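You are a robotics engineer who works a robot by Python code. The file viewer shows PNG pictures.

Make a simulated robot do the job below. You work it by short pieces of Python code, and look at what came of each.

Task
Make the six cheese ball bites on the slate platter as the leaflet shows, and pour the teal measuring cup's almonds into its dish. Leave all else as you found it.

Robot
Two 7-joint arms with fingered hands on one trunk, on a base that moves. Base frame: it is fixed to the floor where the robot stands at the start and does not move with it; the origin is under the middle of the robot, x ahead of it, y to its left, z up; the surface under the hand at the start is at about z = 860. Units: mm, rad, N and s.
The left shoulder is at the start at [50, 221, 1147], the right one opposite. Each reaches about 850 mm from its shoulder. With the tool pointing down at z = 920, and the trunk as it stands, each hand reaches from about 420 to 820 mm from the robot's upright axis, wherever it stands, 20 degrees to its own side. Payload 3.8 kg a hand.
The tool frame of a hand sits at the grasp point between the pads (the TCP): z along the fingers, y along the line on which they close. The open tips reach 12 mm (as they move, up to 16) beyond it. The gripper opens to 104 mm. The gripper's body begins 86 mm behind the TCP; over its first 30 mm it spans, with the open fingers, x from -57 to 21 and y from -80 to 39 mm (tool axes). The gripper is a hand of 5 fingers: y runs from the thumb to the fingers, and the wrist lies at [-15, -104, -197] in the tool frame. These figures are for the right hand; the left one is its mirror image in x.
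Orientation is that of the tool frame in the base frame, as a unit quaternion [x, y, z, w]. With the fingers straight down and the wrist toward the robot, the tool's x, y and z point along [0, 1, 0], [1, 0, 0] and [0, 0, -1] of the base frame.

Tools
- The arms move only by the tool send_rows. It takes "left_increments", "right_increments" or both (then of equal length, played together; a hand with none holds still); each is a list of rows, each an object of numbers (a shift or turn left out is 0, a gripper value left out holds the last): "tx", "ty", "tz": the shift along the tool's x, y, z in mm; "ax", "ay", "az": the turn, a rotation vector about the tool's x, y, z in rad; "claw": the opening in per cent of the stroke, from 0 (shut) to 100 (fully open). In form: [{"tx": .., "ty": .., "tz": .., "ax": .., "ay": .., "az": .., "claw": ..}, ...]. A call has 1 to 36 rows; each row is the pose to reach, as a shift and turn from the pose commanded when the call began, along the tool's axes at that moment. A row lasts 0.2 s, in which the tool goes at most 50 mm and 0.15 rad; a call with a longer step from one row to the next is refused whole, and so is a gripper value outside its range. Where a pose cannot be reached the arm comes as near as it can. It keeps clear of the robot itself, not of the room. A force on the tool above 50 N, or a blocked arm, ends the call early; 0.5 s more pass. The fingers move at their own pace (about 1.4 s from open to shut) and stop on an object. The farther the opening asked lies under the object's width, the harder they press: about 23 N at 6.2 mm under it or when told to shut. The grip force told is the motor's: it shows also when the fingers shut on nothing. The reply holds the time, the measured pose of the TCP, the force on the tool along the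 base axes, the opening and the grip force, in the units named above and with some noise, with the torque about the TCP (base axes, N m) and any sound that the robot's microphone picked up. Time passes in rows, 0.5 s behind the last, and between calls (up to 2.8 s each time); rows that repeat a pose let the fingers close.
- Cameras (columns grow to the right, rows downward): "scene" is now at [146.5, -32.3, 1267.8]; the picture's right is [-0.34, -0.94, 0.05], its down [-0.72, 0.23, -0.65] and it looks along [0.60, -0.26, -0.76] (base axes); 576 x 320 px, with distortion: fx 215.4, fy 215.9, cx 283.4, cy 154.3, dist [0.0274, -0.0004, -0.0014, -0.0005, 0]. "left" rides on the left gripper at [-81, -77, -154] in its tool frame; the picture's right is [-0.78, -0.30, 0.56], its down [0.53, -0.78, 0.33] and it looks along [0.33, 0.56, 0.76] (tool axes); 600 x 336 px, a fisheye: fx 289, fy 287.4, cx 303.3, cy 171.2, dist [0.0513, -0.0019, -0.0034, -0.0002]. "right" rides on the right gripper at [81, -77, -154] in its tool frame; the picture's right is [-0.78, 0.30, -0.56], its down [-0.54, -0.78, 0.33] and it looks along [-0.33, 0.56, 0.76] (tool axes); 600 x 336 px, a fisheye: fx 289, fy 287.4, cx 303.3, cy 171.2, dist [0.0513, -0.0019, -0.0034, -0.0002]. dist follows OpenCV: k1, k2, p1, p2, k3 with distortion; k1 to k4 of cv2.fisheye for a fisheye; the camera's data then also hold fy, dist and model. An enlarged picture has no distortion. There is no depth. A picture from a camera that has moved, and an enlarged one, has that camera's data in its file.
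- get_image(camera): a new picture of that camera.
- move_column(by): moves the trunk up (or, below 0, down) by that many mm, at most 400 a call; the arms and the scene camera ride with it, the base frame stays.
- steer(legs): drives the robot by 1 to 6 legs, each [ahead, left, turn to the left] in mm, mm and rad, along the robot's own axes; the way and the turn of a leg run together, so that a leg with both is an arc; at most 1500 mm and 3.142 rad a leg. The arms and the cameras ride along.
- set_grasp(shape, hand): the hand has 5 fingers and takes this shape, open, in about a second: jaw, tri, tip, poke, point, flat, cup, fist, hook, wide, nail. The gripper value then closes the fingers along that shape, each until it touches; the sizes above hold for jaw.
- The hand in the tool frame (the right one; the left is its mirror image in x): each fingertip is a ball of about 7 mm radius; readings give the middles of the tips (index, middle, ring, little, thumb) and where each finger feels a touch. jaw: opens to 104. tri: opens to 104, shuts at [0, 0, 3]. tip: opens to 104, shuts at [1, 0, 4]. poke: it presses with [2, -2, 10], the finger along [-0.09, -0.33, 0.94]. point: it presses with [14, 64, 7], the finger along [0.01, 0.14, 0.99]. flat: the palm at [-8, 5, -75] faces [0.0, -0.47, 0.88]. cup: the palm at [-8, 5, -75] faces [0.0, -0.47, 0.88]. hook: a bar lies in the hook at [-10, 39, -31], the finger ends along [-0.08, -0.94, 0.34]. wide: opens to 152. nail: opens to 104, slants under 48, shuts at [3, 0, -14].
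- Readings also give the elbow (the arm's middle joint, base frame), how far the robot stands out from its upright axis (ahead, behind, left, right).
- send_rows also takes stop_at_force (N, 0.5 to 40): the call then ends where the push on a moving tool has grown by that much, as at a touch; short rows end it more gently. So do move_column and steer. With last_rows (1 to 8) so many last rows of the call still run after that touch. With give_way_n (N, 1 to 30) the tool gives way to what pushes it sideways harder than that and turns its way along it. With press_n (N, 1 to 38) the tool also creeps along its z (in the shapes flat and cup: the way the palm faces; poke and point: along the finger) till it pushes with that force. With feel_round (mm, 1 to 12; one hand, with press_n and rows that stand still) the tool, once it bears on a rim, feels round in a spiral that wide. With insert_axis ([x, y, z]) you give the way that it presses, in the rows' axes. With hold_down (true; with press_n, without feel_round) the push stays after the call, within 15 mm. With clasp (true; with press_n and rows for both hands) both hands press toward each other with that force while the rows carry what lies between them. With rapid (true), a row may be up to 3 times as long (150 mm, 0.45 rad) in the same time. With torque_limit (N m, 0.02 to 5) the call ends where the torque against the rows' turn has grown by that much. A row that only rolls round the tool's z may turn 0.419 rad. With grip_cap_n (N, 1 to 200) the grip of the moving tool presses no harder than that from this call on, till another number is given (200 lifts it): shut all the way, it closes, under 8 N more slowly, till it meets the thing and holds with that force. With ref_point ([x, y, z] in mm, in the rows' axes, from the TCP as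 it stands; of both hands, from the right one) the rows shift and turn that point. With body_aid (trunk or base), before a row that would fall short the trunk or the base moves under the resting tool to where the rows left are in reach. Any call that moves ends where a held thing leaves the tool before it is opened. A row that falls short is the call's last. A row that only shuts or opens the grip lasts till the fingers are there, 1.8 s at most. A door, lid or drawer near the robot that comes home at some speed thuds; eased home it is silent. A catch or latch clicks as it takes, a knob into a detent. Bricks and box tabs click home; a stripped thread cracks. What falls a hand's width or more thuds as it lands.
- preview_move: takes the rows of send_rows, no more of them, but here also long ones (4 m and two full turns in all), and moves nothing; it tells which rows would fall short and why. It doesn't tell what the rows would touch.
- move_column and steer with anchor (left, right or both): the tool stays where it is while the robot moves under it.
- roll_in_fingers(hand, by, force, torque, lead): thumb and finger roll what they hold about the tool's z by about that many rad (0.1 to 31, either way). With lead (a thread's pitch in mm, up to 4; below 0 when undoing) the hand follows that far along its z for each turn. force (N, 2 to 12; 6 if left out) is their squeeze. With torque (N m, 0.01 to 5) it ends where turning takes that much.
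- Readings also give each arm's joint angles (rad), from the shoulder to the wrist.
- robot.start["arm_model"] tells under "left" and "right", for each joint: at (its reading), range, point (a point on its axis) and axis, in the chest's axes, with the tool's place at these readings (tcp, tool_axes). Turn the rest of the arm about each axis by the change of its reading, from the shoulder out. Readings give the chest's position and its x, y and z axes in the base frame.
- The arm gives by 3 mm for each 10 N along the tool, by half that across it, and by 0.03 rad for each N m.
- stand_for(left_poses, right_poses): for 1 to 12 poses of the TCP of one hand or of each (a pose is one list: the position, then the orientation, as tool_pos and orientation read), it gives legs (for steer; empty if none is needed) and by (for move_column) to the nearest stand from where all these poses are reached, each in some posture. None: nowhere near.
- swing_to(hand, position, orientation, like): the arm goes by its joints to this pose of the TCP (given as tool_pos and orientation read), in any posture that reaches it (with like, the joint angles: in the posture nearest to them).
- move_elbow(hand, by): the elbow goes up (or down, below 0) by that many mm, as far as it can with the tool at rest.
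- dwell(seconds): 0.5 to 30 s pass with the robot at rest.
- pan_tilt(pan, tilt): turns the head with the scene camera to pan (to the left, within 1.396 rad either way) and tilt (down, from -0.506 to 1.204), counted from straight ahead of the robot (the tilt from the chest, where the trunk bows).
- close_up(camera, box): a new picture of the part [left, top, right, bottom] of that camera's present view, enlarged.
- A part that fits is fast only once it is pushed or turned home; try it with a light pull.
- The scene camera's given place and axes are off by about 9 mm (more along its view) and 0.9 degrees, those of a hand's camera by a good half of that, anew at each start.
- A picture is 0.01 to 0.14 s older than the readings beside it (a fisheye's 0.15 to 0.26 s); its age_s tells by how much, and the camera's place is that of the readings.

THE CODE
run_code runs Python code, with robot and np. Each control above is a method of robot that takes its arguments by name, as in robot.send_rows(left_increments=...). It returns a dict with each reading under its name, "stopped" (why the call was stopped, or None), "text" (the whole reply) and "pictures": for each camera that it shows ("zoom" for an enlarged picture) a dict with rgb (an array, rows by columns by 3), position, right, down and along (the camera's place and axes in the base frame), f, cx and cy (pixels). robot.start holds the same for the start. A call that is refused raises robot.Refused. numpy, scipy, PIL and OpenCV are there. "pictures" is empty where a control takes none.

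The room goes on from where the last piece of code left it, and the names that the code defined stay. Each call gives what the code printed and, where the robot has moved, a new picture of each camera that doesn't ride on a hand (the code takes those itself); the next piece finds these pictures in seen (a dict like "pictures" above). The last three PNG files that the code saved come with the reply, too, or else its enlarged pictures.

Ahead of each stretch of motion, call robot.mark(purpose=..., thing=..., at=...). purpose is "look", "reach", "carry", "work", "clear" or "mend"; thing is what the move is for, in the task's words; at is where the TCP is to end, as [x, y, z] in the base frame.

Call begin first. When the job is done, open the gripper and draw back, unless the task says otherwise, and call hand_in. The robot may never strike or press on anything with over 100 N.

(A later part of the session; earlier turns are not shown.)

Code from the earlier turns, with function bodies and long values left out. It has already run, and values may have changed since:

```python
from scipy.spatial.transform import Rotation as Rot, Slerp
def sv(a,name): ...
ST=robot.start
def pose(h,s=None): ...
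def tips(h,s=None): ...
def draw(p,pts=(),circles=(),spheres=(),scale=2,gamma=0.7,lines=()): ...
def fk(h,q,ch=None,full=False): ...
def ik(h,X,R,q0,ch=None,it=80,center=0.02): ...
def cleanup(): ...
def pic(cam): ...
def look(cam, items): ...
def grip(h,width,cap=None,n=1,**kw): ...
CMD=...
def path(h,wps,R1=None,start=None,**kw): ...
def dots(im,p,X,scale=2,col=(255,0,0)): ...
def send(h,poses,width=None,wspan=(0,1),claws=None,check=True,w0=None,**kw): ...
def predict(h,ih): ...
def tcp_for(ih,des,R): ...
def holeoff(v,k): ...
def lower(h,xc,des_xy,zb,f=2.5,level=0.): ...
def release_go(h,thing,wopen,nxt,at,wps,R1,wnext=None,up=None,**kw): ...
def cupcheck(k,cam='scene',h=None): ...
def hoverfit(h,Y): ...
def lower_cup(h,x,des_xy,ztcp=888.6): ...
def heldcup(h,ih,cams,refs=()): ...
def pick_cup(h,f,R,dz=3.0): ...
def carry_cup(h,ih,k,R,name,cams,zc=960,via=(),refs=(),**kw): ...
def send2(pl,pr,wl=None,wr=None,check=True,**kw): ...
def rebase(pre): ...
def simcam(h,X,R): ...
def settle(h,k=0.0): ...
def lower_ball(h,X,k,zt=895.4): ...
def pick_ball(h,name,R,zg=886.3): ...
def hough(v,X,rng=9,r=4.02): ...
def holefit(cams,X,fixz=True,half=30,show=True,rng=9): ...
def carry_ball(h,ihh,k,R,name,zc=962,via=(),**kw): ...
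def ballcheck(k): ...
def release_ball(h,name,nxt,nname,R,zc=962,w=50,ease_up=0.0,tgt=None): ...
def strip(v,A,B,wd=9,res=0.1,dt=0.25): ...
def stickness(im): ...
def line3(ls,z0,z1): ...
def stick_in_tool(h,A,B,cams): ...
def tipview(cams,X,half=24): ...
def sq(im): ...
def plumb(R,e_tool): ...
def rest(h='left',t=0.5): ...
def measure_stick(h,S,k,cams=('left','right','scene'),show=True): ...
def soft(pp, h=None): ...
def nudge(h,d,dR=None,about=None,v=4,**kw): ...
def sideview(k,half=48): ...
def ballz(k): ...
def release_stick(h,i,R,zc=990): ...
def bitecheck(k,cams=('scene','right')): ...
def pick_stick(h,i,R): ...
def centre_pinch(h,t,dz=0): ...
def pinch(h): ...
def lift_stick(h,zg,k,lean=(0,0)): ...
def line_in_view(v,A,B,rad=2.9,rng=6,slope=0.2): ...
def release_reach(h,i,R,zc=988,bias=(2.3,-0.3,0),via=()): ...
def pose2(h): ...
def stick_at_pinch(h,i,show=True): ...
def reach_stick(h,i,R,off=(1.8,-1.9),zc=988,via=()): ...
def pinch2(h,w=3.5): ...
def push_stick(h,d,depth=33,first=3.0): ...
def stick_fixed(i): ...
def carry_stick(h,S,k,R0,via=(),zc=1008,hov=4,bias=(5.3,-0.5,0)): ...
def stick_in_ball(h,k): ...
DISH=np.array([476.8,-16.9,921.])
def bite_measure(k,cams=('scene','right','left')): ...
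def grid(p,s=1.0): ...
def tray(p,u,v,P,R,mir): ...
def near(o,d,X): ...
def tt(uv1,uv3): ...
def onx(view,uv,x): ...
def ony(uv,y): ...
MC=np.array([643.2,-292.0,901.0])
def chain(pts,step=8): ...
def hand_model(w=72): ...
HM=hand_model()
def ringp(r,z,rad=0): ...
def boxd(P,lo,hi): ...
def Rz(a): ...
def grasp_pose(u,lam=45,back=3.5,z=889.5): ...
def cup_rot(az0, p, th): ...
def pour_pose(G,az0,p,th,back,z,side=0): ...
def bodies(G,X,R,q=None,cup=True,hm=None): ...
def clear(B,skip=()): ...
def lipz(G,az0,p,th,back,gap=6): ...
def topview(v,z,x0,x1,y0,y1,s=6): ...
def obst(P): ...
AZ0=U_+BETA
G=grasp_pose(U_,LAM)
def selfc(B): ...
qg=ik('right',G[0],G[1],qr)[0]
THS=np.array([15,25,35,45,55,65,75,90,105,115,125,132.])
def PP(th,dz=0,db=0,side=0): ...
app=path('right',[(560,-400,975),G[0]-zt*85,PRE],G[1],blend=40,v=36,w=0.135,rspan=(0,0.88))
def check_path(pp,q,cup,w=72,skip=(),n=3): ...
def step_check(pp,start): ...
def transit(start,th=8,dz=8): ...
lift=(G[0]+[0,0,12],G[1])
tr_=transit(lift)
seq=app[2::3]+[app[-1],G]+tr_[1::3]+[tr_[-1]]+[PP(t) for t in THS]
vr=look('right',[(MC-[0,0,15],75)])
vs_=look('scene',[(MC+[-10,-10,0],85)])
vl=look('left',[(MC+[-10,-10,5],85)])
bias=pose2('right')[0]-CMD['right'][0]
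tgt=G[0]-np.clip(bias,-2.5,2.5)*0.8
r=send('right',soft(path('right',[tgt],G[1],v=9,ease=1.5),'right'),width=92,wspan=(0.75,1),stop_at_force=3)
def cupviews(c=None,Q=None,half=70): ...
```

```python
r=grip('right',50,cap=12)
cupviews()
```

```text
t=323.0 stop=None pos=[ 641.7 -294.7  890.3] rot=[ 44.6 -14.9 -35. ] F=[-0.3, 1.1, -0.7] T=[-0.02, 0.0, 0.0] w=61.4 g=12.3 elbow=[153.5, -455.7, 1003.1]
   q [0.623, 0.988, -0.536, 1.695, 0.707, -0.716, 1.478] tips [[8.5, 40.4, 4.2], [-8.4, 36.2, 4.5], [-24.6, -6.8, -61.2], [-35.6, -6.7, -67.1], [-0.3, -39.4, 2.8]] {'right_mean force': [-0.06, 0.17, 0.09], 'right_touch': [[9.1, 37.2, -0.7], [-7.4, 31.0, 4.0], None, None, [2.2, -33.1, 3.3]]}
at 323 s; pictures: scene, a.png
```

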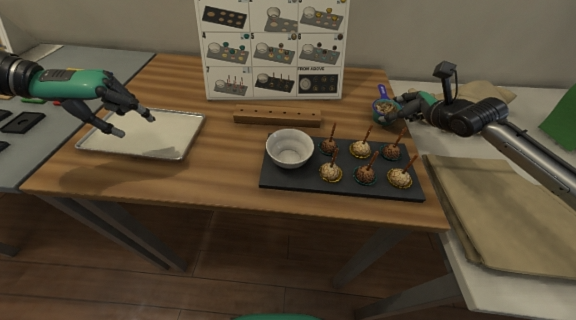

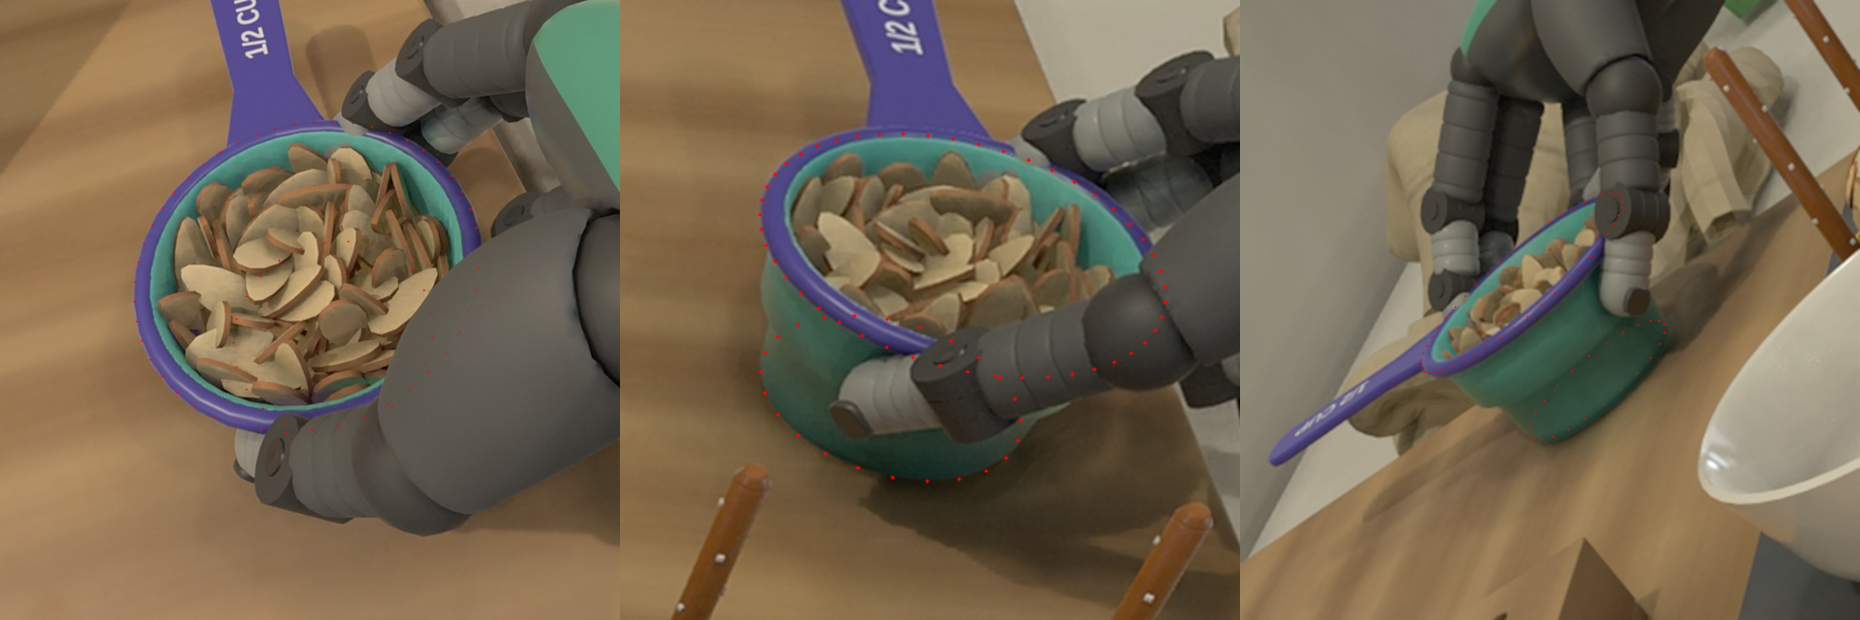

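```python
GC=(CMD['right'][0].copy(),CMD['right'][1]); GP=pose2('right')
def cup_fit(c0,Q0,cams=('right',),show=False):
    vs=[look(c,[(c0,52)]) for c in cams]
    return vs
ref_r=look('right',[(MC-[0,0,5],60)])
robot.mark(purpose='carry',thing='teal measuring cup',at=[535,-45,972])
r=send('right',soft(path('right',[GC[0]+[0,0,30]],None,v=8),'right'))
def cup_now():
    p,R=pose2('right'); Q=R*GP[1].inv(); return p+Q.apply(MC-GP[0]),Q
cupviews(*cup_now())
```

```text
t=327.8 stop=None pos=[ 641.6 -294.9  920.1] rot=[ 44.4 -15.  -34.9] F=[-0.6, -0.9, -0.7] T=[0.02, -0.01, 0.01] w=61.1 g=12.1 elbow=[153.3, -460.1, 1014.7]
   q [0.66, 1.009, -0.517, 1.73, 0.75, -0.778, 1.466] tips [[8.5, 40.4, 4.2], [-8.4, 36.2, 4.5], [-24.1, -5.5, -65.4], [-37.6, -6.0, -70.5], [-0.3, -39.4, 2.8]] {'right_touch': [[9.0, 36.2, -1.1], [-7.3, 30.7, 4.3], None, None, [1.8, -34.3, 2.9]]}
   n 8 err [1.3 0.4 2.6]
at 328 s; pictures: scene, a.png
```

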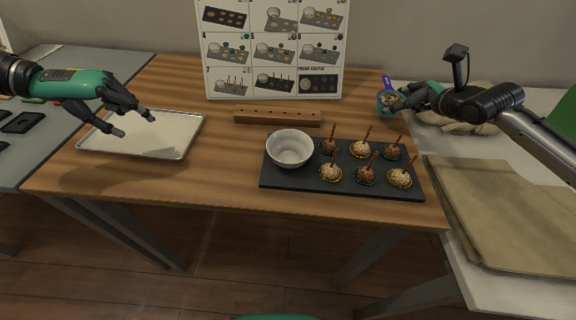

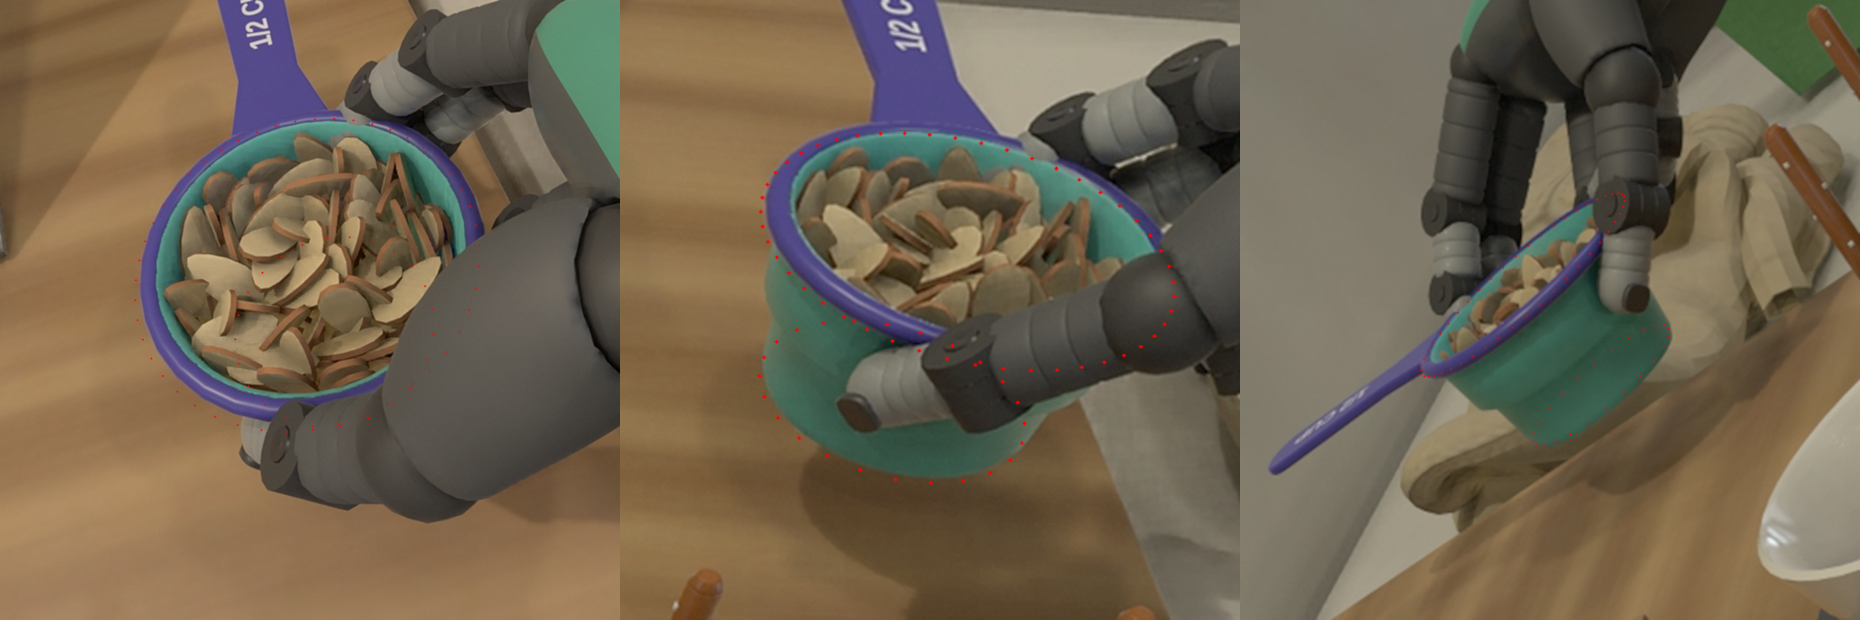

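```python
G=(GP[0].copy(),G[1])
tr_=transit(CMD['right'],th=8,dz=6); q=check_path(tr_,np.array(ST['right_joint angles']),True,n=4); step_check(tr_,CMD['right'])
r=send('right',soft(tr_,'right'),stop_at_force=None) if False else send('right',soft(tr_,'right'))
assert not r['stopped']
def pourviews(half=95,name='a.png'):
    c,Q=cup_now(); ims=[]; T=(c+DISH)/2
    for cam in ('right','scene','left'):
        v=look(cam,[(T,half)]); p_=v[1] if len(v)>1 else v[0]
        P=np.vstack([c+Q.apply(ringp(41.3,0)[:,:3]),c+Q.apply(ringp(28,-40)[::2,:3])])
        ims.append(sq(dots(draw(p_,circles=[(DISH,52.8)]),p_,P,scale=2)))
    sv(np.hstack(ims),name); cleanup()
pourviews(); print((pose2('right')[0]-CMD['right'][0]).round(1))
```

```text
26 rows; margin 0.5 [(13.8, 'cup', 'dish', 25), (17.7, 'thumb', 'B1', 25), (30.2, 'cup', 'table', 0), (36.1, 'cup', 'B1', 25), (41.1, 'little', 'cloth', 0), (43.5, 'middle', 'table', 0)]
max step 23.6 0.084
t=336.6 stop=None pos=[536.1 -45.7 970.7] rot=[34.9 18.6 56.1] F=[-0.6, -0.4, -1.3] T=[-0.02, 0.01, 0.0] w=60.6 g=12.1 elbow=[296.1, -327.7, 1032.7]
   q [1.192, 0.44, -0.74, 1.21, 1.728, -1.513, -0.213] tips [[8.5, 40.4, 4.2], [-9.2, 36.0, 3.3], [-24.1, -5.5, -65.4], [-37.6, -6.0, -70.5], [-0.3, -39.4, 2.8]] {'right_touch': [[10.2, 36.9, -1.1], [-6.6, 30.4, 4.4], None, None, [2.9, -34.7, 2.8]]}
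   n 28 err [ 0.2 -0.6  2.4]
[-0.2 -0.1  1.9]
at 337 s; pictures: scene, a.png
```

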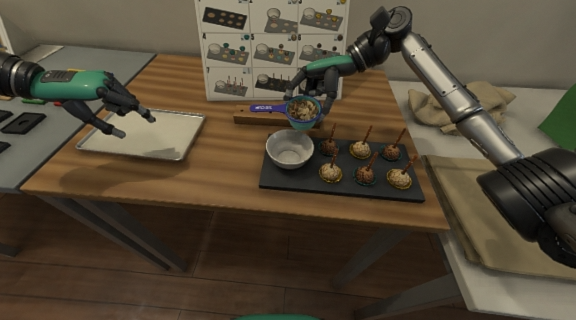

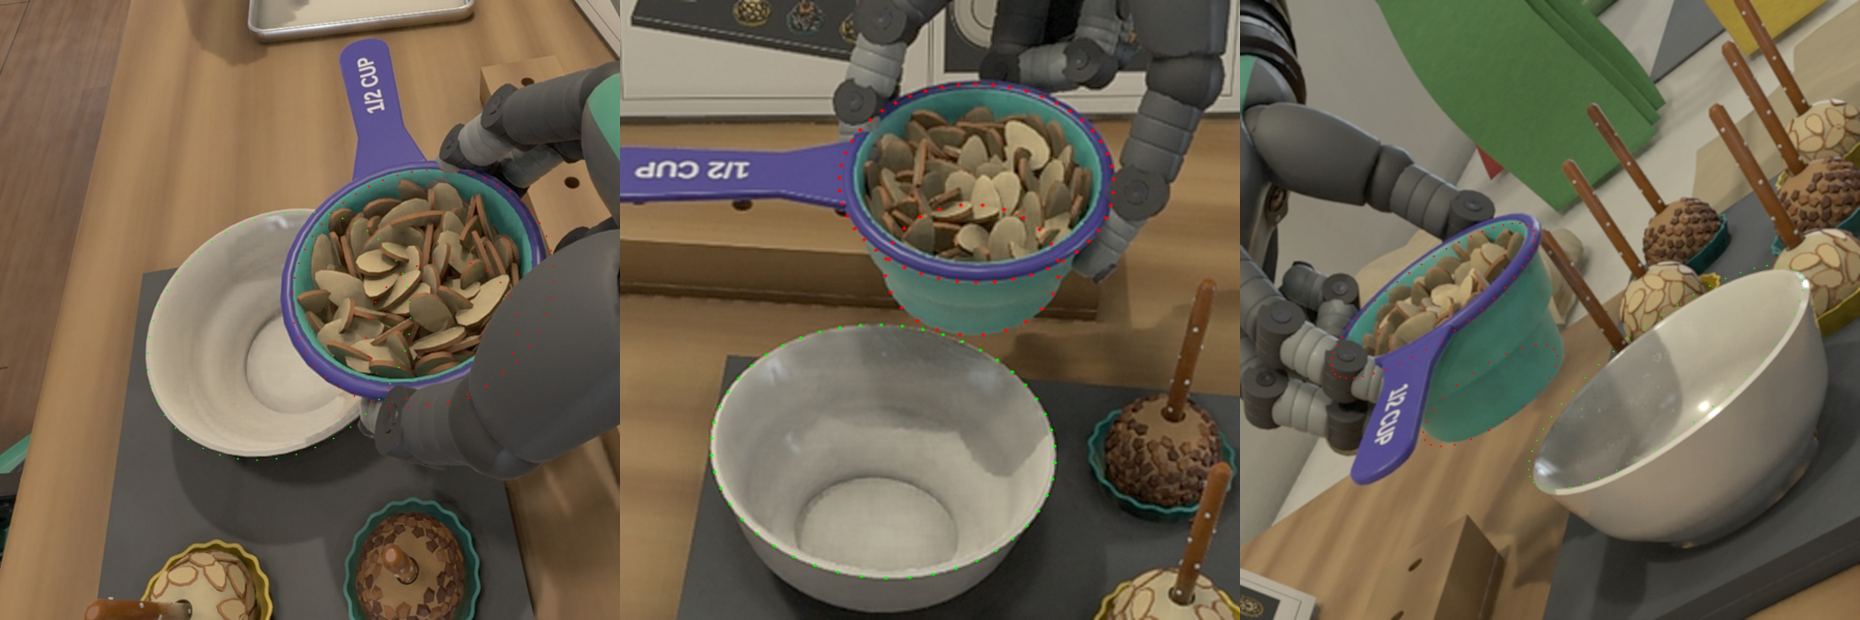

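```python
def PPc(th,dz=-1.5,**kw): return PP(th,dz=dz,**kw)
def pour_rows(ths,**kw): return [PPc(t,**kw) for t in ths]
ths=[10,13.5,17.5,21.5,25.5,29,32,35,38,41,43.5,46,48.5,51,53.5,56,58,59.5,60]
pp=[PP(t,dz=-1.5+max(0,(20-t))*0.7) for t in ths]
step_check(pp,CMD['right']); check_path([(X+[0,0,1.5],R) for X,R in pp],np.array(ST['right_joint angles']),True,n=3)
robot.mark(purpose='work',thing='almonds',at=[float(x) for x in PPc(125)[0]])
r=send('right',pp); print(r.get('heard'))
pourviews()
```

```text
max step 1.5 0.07
19 rows; margin 0.51 [(6.1, 'cup', 'dish', 8), (17.7, 'thumb', 'B1', 3), (20.1, 'handle', 'dish', 18), (35.9, 'cup', 'B1', 3)]
t=341.0 stop=None pos=[520.7 -38.9 969.3] rot=[ -9.7 -12.6  58.2] F=[0.4, -0.7, -0.1] T=[0.02, 0.0, 0.01] w=60.3 g=11.9 elbow=[262.0, -384.6, 1029.5]
   q [1.126, 0.675, -0.895, 1.984, 0.998, -1.237, -0.028] tips [[8.5, 40.4, 4.2], [-9.2, 36.0, 3.3], [-24.1, -5.5, -65.4], [-37.6, -6.0, -70.5], [-0.3, -39.4, 2.8]] {'right_touch': [[9.5, 37.3, -0.7], [-7.7, 30.7, 4.2], None, None, [2.4, -34.0, 2.8]]}
   n 19 err [1.5 0.3 2.2]
None
at 341 s; pictures: scene, a.png
```

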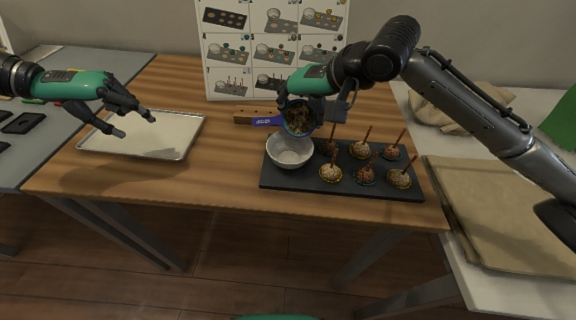

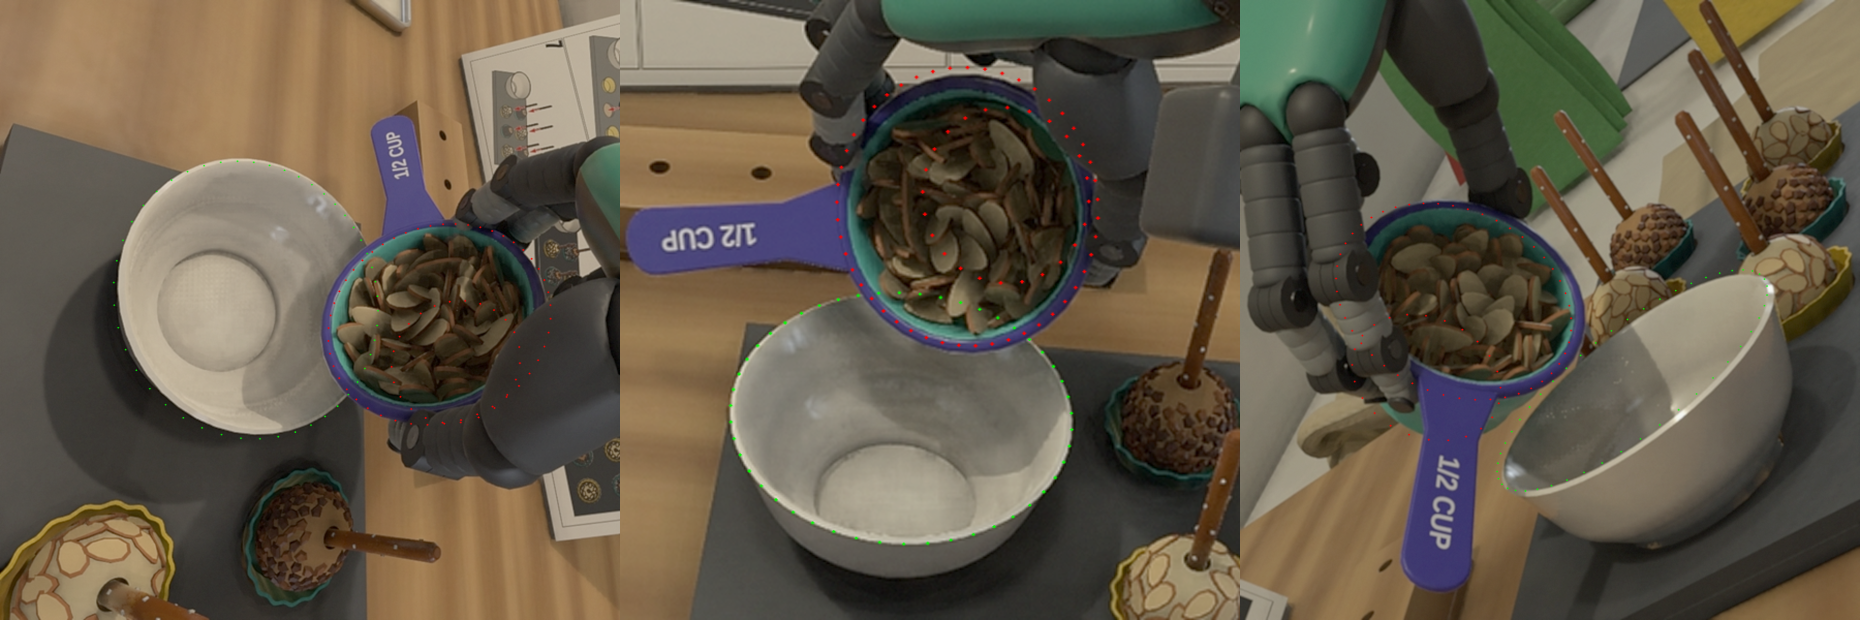

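```python
DB=lambda t: np.interp(t,[60,66,95,120],[0,6,6,2])
ths=list(np.arange(61,82.1,1.5))
pp=[PP(t,dz=-2,db=DB(t)) for t in ths]
step_check(pp,CMD['right']); check_path([(X+[1,0,2],R) for X,R in pp],np.array(ST['right_joint angles']),True,n=3)
r=send('right',pp); print(r.get('heard'))
pourviews()
```

```text
max step 1.2 0.026
15 rows; margin 0.32 [(7.7, 'cup', 'dish', 0), (13.4, 'handle', 'dish', 14), (24.3, 'thumb', 'B1', 3)]
t=344.6 stop=None pos=[511.6 -36.  968.9] rot=[-28.8 -24.8  56. ] F=[-0.1, 0.4, -0.5] T=[-0.01, 0.03, 0.03] w=60.3 g=11.8 elbow=[255.4, -389.0, 1025.0]
   q [1.11, 0.698, -1.047, 2.196, 0.525, -1.258, 0.077] tips [[8.5, 40.4, 4.2], [-9.2, 36.0, 3.3], [-24.1, -5.5, -65.4], [-37.6, -6.0, -70.5], [-0.3, -39.4, 2.8]] {'right_touch': [[10.0, 37.4, -0.8], [-6.5, 30.6, 3.0], None, None, [2.4, -33.6, 3.4]]}
   n 15 err [ 1.2 -0.1  2.6]
None
at 345 s; pictures: scene, a.png
```

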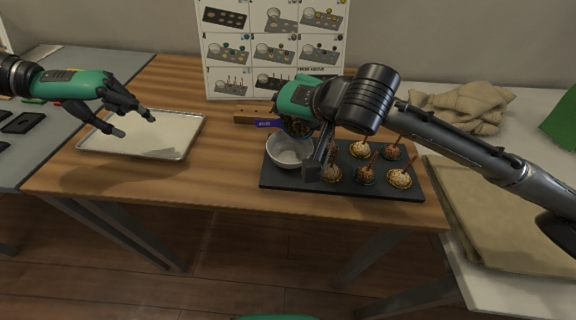

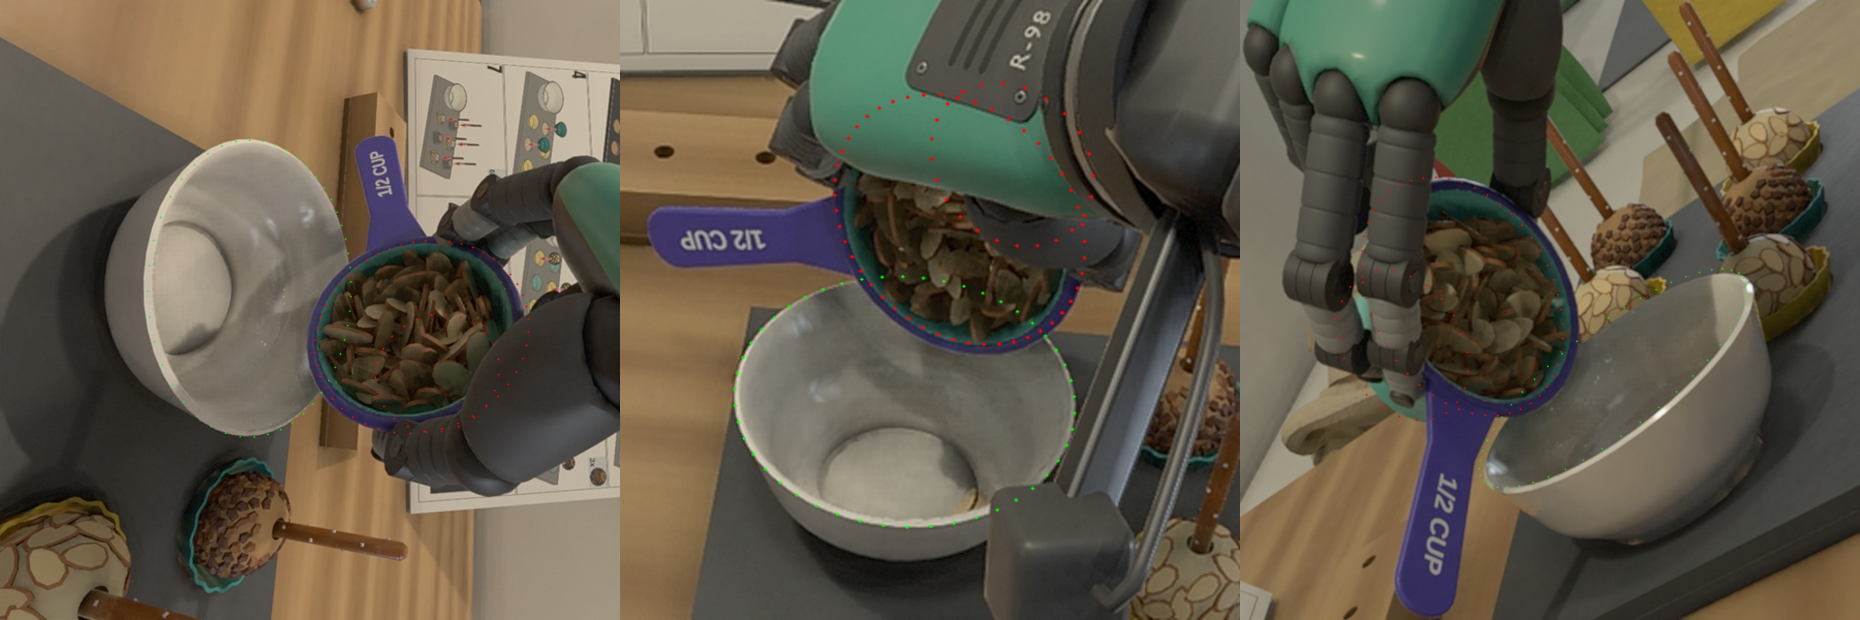

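```python
def PQ(th,back=None,z=None):
    back=np.interp(th,[82,105,125,140],[22.5,21.5,20,20]) if back is None else back
    z=np.interp(th,[82,90,105,115,125,135,145],[923.6,922,922,923,925,928,931]) if z is None else z
    return pour_pose(G,AZ0,np.interp(th,[30,130],[155,148]),th,back,z)
check_path([(X+[1,0,2],R) for X,R in [PQ(t) for t in range(105,141,5)]],np.array(ST['right_joint angles']),True,n=3)
pp=[PQ(t) for t in np.arange(83,104.1,1.4)]
step_check(pp,CMD['right']); check_path([(X+[1,0,2],R) for X,R in pp],np.array(ST['right_joint angles']),True,n=3)
r=send('right',pp); print(r.get('heard'))
pourviews()
```

```text
8 rows; margin 0.21 [(-0.5, 'cam', 'table', 7), (10.8, 'handle', 'dish', 0), (17.1, 'cup', 'dish', 0), (34.0, 'thumb', 'dish', 0)]
max step 1.2 0.024
16 rows; margin 0.21 [(10.0, 'cup', 'dish', 0), (10.9, 'handle', 'dish', 15), (32.2, 'thumb', 'dish', 5)]
t=349.5 stop=None pos=[496.2 -28.4 970.5] rot=[-48.6 -36.4  52.6] F=[1.4, 0.0, -0.9] T=[0.02, 0.04, -0.02] w=60.4 g=11.9 elbow=[256.3, -373.0, 1002.7]
   q [1.072, 0.648, -1.253, 2.302, -0.012, -1.372, 0.098] tips [[8.5, 40.4, 4.2], [-9.2, 36.0, 3.3], [-24.1, -5.5, -65.4], [-37.6, -6.0, -70.5], [-0.3, -39.4, 2.8]] {'right_touch': [[10.2, 37.4, -1.1], [-7.0, 31.9, 3.0], None, None, [1.8, -33.9, 2.8]]}
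   n 16 err [ 2.  -0.7  2.9]
None
at 350 s; pictures: scene, a.png
```

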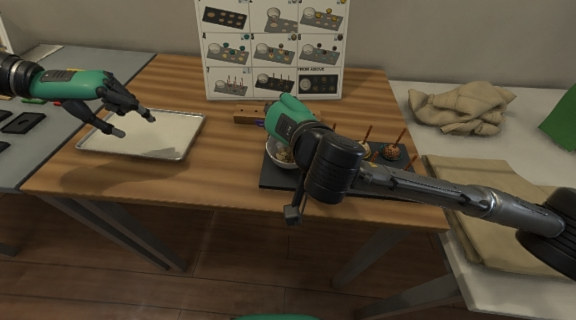

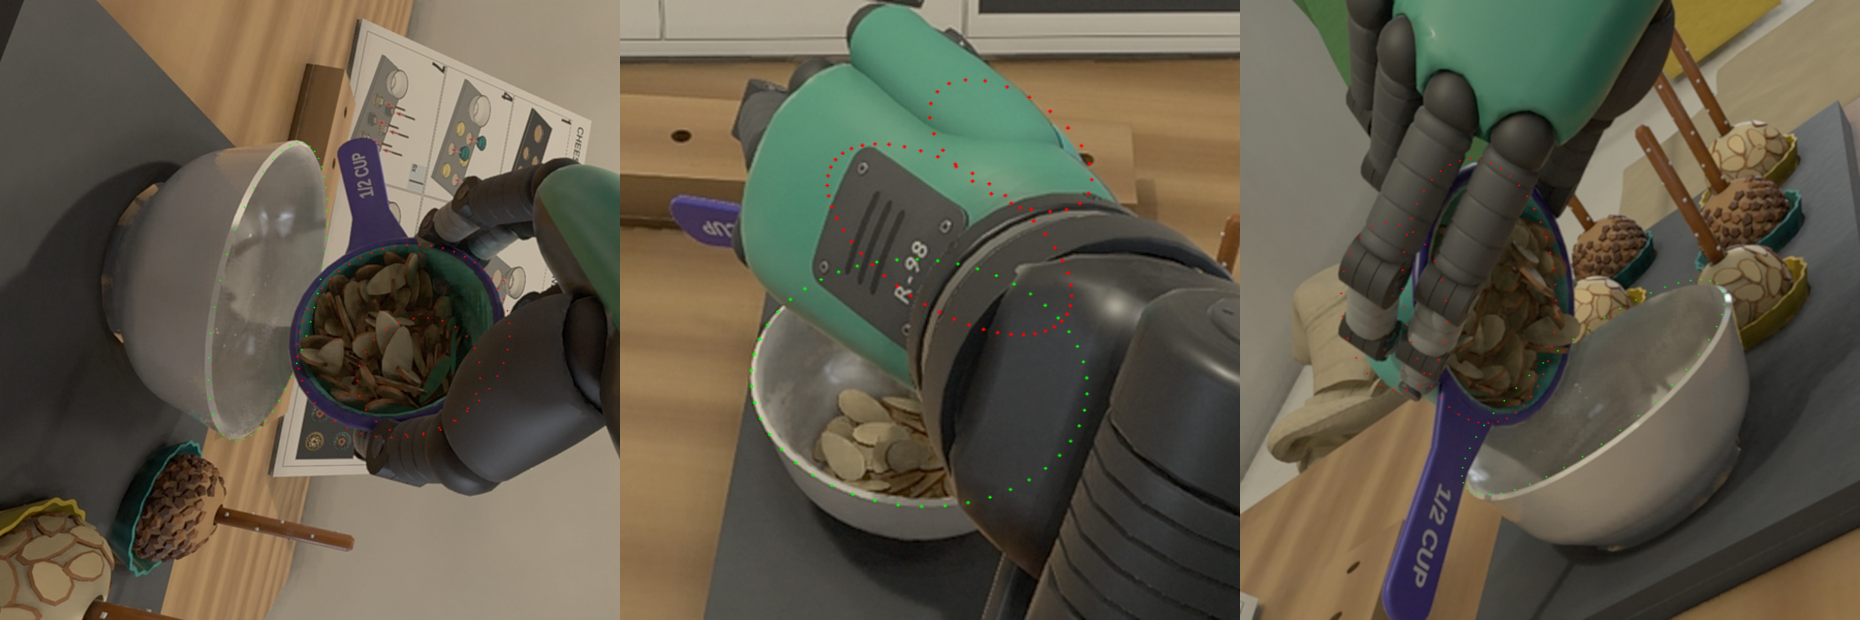

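```python
p,R=pose('right'); cp=p+R.apply([81,-77,-154]); print('cam',cp.round(),'elbow',ST['right_elbow'],ST['chest position'],ST['stands out'])
ims=[]
for cam in ('scene','left'):
    v=look(cam,[(cp,60)]); ims.append(sq(draw(v[1] if len(v)>1 else v[0],spheres=[(cp,33),(cp,20)],pts=[cp])))
el=np.array(ST['right_elbow']); v=look('left',[(el,150)]); ims.append(sq(draw(v[1] if len(v)>1 else v[0],spheres=[(el,68)],pts=[el])))
sv(np.hstack(ims),'a.png'); sv(draw(pic('left')),'b.png'); cleanup()
q0=np.array([1.126,0.675,-0.895,1.984,0.998,-1.237,-0.028])
for cen in (0,0.002):
    q=q0.copy()
    for t in range(62,146,3):
        X,R=PQ(t) if t>82 else PP(t,dz=-2,db=DB(t)); q,e1,e2,m,P=ik('right',X,R,q,center=cen,it=8)
        if t in (83,104,116,125,134,143): print(cen,t,q.round(2),P[3].round(),P[5].round(),(X+R.apply([81,-77,-154])).round())
print(fk('right',np.array(ST['right_joint angles']),None,True)[2].round())
```

```text
cam [306. -14. 974.] elbow [256.3, -373.0, 1002.7] [9.5, 0.4, 1152.0] [540.0, 318.0, 560.0, 434.0]
0 83 [ 1.09  0.7  -1.05  2.21  0.49 -1.26  0.08] [ 254. -387. 1019.] [ 356.  -91. 1119.] [ 331.  -32. 1031.]
0 104 [ 1.06  0.65 -1.25  2.3  -0.02 -1.37  0.1 ] [ 254. -374. 1003.] [ 298.  -55. 1071.] [304. -13. 971.]
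0 116 [ 1.05  0.61 -1.39  2.3  -0.32 -1.43  0.08] [ 254. -363.  993.] [ 273.  -38. 1037.] [298.  -7. 935.]
0 125 [ 1.04  0.58 -1.49  2.27 -0.52 -1.46  0.06] [ 255. -355.  986.] [ 259.  -27. 1008.] [298.  -5. 909.]
0 134 [ 1.04  0.56 -1.59  2.22 -0.71 -1.48  0.04] [ 255. -349.  982.] [250. -20. 978.] [302.  -6. 884.]
0 143 [ 1.04  0.54 -1.68  2.16 -0.88 -1.49  0.03] [ 256. -345.  979.] [245. -17. 948.] [310. -11. 860.]
0.002 83 [ 1.09  0.7  -1.05  2.21  0.49 -1.26  0.08] [ 254. -388. 1019.] [ 356.  -91. 1119.] [ 331.  -32. 1031.]
0.002 104 [ 1.06  0.65 -1.26  2.3  -0.02 -1.37  0.1 ] [ 254. -374. 1003.] [ 298.  -55. 1071.] [304. -13. 971.]
0.002 116 [ 1.05  0.61 -1.39  2.3  -0.32 -1.43  0.08] [ 254. -363.  993.] [ 273.  -38. 1037.] [298.  -7. 935.]
0.002 125 [ 1.04  0.58 -1.5   2.27 -0.52 -1.46  0.06] [ 255. -355.  986.] [ 259.  -27. 1008.] [298.  -5. 909.]
0.002 134 [ 1.04  0.56 -1.59  2.22 -0.71 -1.48  0.04] [ 255. -349.  982.] [250. -20. 978.] [302.  -6. 884.]
0.002 143 [ 1.04  0.54 -1.67  2.16 -0.88 -1.49  0.03] [ 255. -345.  979.] [245. -17. 948.] [310. -11. 860.]
[[  49. -152. 1147.]
 [  49. -221. 1147.]
 [ 106. -273. 1105.]
 [ 256. -374. 1005.]
 [ 288. -270. 1019.]
 [ 299.  -55. 1075.]
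 [ 349.  -41. 1055.]]
at 350 s; pictures: a.png, b.png
```

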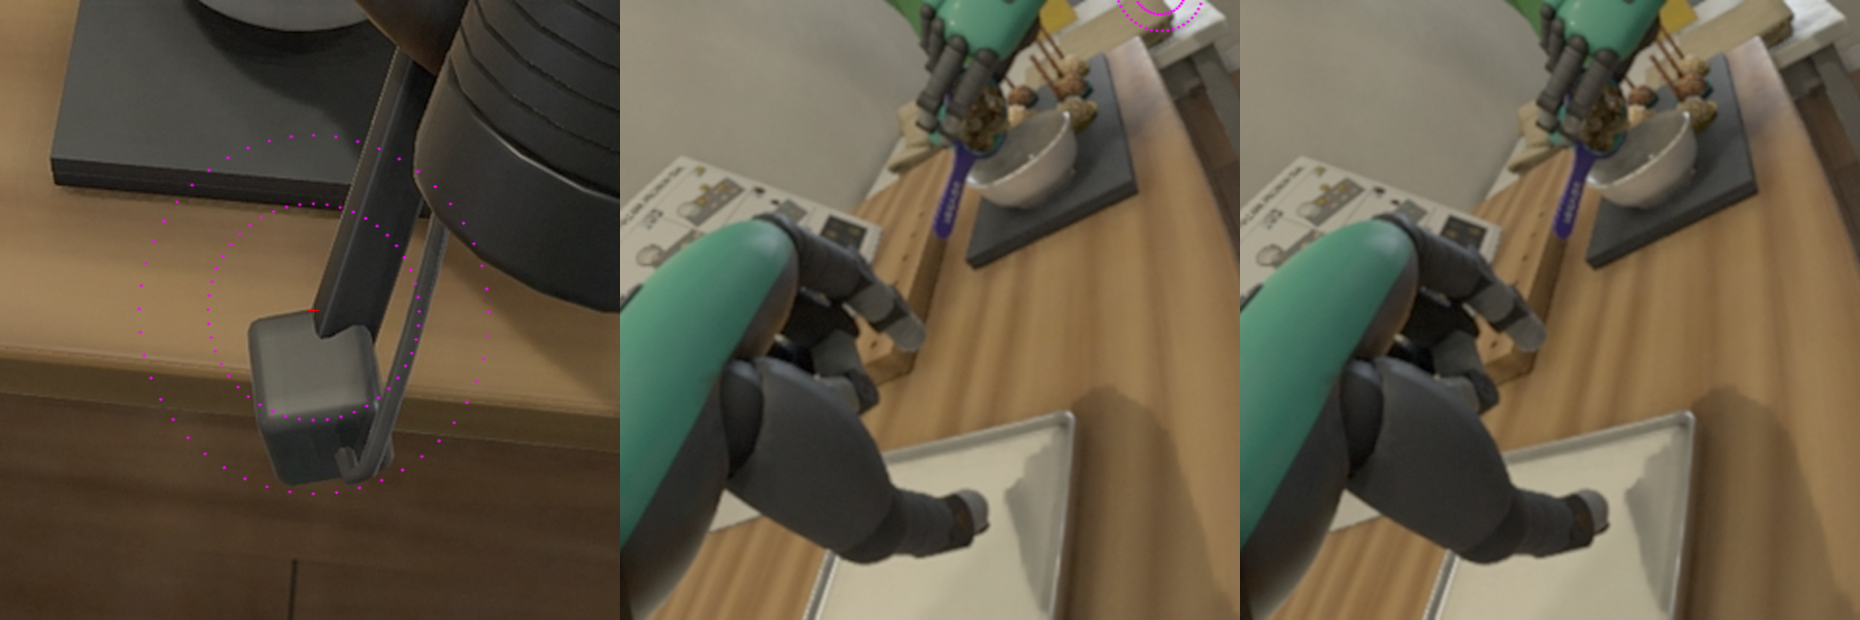

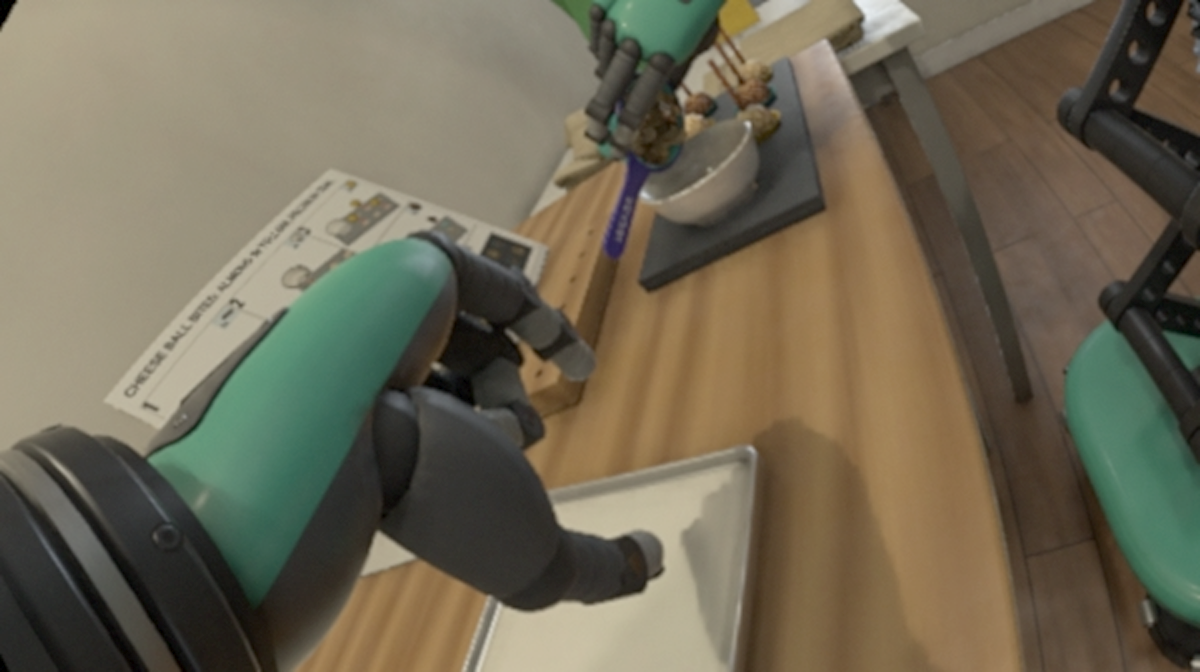

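```python
cv=np.array([-0.33,0.56,0.76]); HM['cam']=np.array(chain([(*(np.array([81,-77,-154])-cv*12),21),(*(np.array([81,-77,-154])-cv*22),21)])+chain([(75,-85,-165,9),(10,-70,-150,9)]))
_hm=hand_model
def hand_model(w=72):
    m=_hm(w); m['cam']=HM['cam']; return m
pp=[PQ(t) for t in np.arange(105.3,128.1,1.4)]
step_check(pp,CMD['right']); check_path([(X+[1.5,0,2.5],R) for X,R in pp],np.array(ST['right_joint angles']),True,n=3)
r=send('right',pp); print(r.get('heard'))
pourviews()
```

```text
max step 1.2 0.024
17 rows; margin 0.21 [(11.4, 'handle', 'dish', 0), (17.4, 'cup', 'dish', 0), (34.5, 'thumb', 'dish', 0), (36.2, 'index', 'dish', 12)]
t=353.5 stop=None pos=[478.1 -17.5 969.4] rot=[-70.  -48.2  47.2] F=[0.4, 0.0, -1.2] T=[0.0, 0.02, 0.0] w=60.4 g=12.0 elbow=[256.2, -354.4, 986.1]
   q [1.052, 0.571, -1.527, 2.257, -0.569, -1.471, 0.061] tips [[8.5, 40.4, 4.2], [-9.2, 36.0, 3.3], [-24.1, -5.5, -65.4], [-37.6, -6.0, -70.5], [-0.3, -39.4, 2.8]] {'right_touch': [[9.9, 37.0, -1.4], [-6.8, 30.9, 4.4], None, None, [1.9, -34.0, 2.5]]}
   n 17 err [1.1 0.2 2.3]
None
at 354 s; pictures: scene, a.png
```

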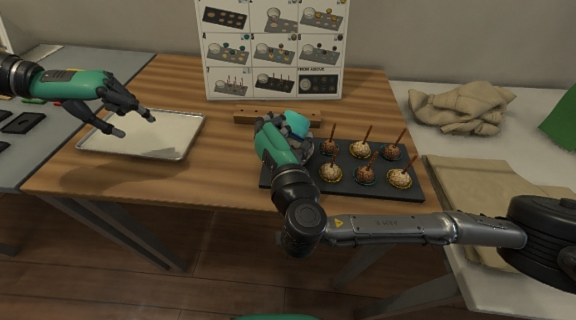

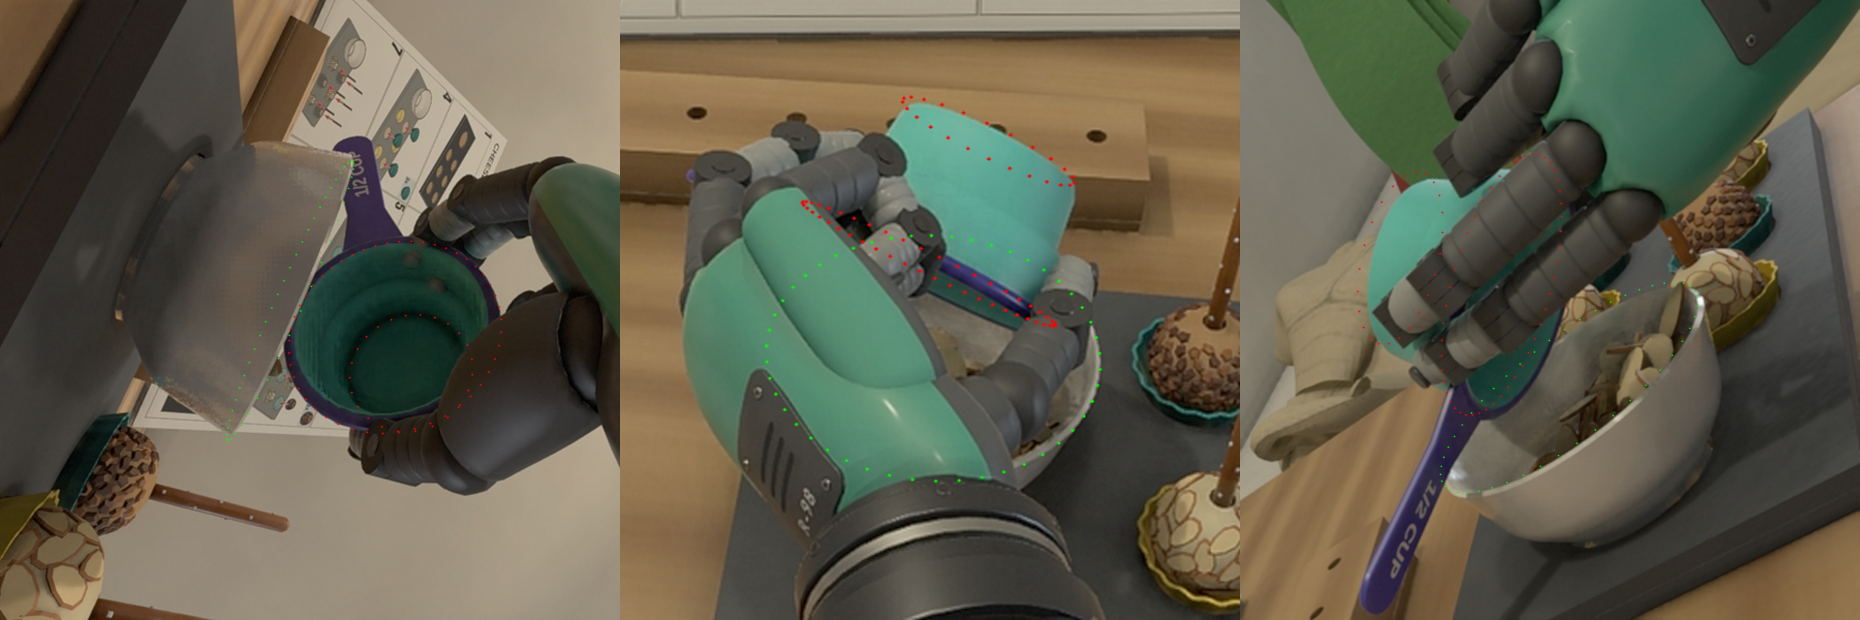

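```python
c,Q=cup_now()
v=look('right',[(c+Q.apply([0,0,-15]),48)]); v2=look('left',[(DISH-[0,0,15],75)])
sv(np.hstack([sq(draw(v[1],gamma=0.45)),sq(draw(v2[1]))]),'a.png'); sv(draw(v[0],gamma=0.55),'b.png'); cleanup()
```

```text
at 354 s; pictures: a.png, b.png
```

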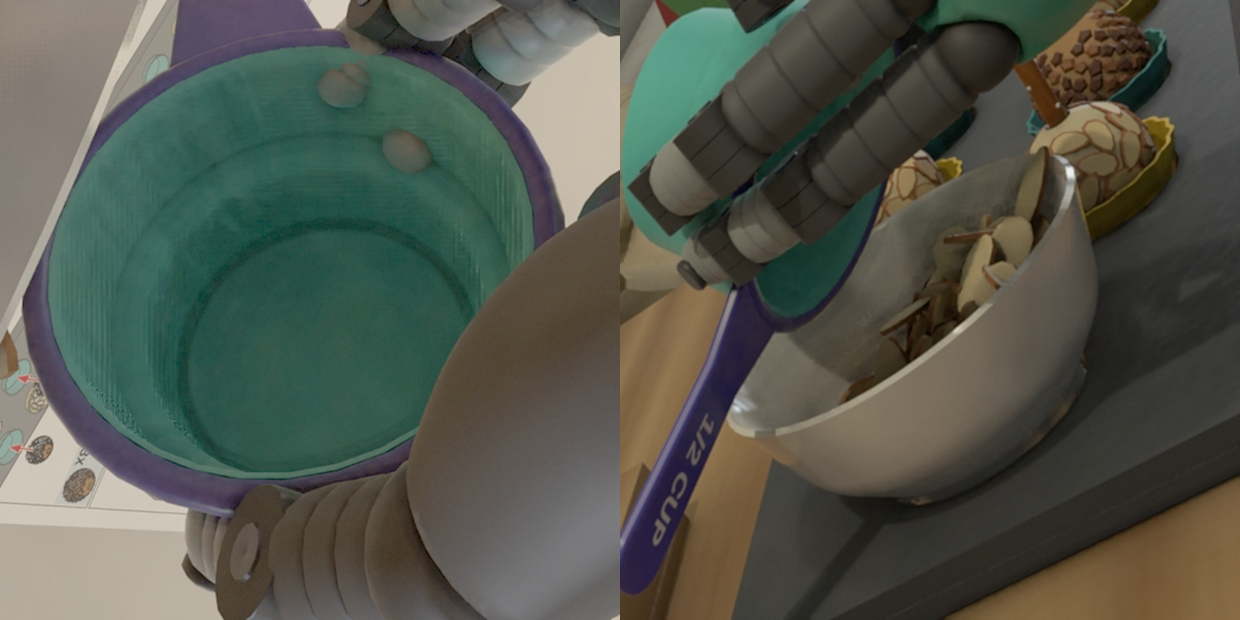

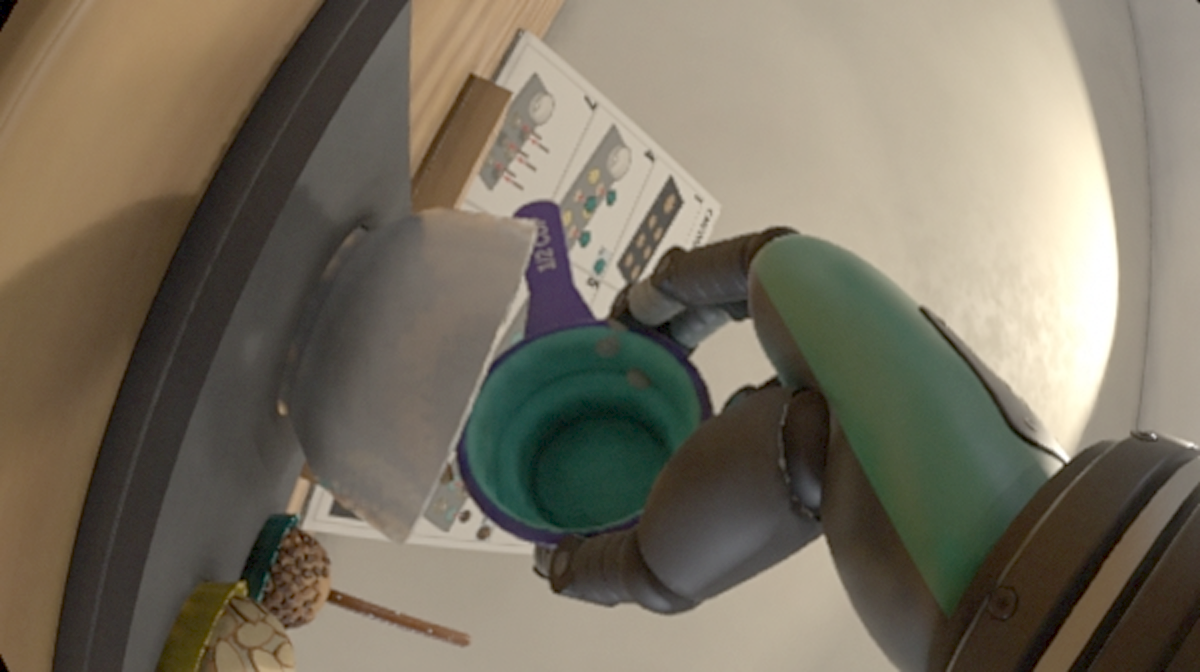

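```python
N=36; k=np.arange(1,N+1)
def ease_(x,a=0.25):
    x=np.clip(x,0,1); v=1/(1-a)
    return np.where(x<a,v*x*x/(2*a),np.where(x>1-a,1-v*(1-x)**2/(2*a),v*(x-a/2)))
th0=np.arange(105.3,128.1,1.4)[-1]; p0=np.interp(th0,[30,130],[155,148])
ths=th0*(1-ease_(k/22,0.2)); ps=p0+(AZ0-p0)*ease_((k-15)/18,0.25)
X0=CMD['right'][0]; end=GC[0]+[0,0,22]
poly=path('right',[X0+[12,-5,32],(535,-45,1004),(590,-115,1004),(end[0]-3,end[1]+6,1000),end],None,blend=40,v=2,ease=1)
PX=np.array([X0]+[x for x,_ in poly]); sL=np.r_[0,np.cumsum(np.linalg.norm(np.diff(PX,axis=0),axis=1))]
vel=np.interp(k,[0,3,13,20,31,36.6],[0,6,6,22,22,0]); s_=np.cumsum(vel); s_*=sL[-1]/s_[-1]
back=[(np.array([np.interp(s,sL,PX[:,j]) for j in range(3)]),cup_rot(AZ0,p_,t_)*G[1]) for s,p_,t_ in zip(s_,ps,ths)]
step_check(back,CMD['right']); q=check_path([(X+[1,0,2],R) for X,R in back],np.array(ST['right_joint angles']),True,n=6)
qq=np.array(ST['right_joint angles']); EL=[]
for X,R in back: qq,e1,e2,m,P=ik('right',X,R,qq,center=0,it=8); EL.append(P[3]); 
print(np.array(EL)[::4].round(),qq.round(2)); print((back[-1][1]*GC[1].inv()).magnitude())
send('right',back,check='only');
```

```text
max step 19.9 0.14
36 rows; margin 0.19 [(13.5, 'handle', 'dish', 0), (19.4, 'cup', 'table', 35), (24.7, 'cup', 'dish', 0), (32.7, 'middle', 'table', 35), (33.9, 'little', 'cloth', 35), (36.3, 'thumb', 'dish', 0), (38.6, 'thumb', 'B1', 16), (39.7, 'thumb', 'F1', 1)]
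[[ 257. -354.  987.]
 [ 263. -358. 1000.]
 [ 268. -363. 1013.]
 [ 274. -356. 1015.]
 [ 286. -338. 1020.]
 [ 265. -361. 1006.]
 [ 215. -408.  994.]
 [ 177. -434.  992.]
 [ 156. -426.  966.]] [ 0.51  0.79 -0.24  1.72  0.68 -0.89  1.26]
1.6478959984131287e-16
every row is in reach
right fingertips at the last pose, as now bent (base frame): [[679.0, -312.0, 916.0], [668.0, -320.0, 904.0], [599.0, -343.0, 939.0], [590.0, -353.0, 935.0], [611.0, -270.0, 910.0]]
at 354 s; pictures: scene
```

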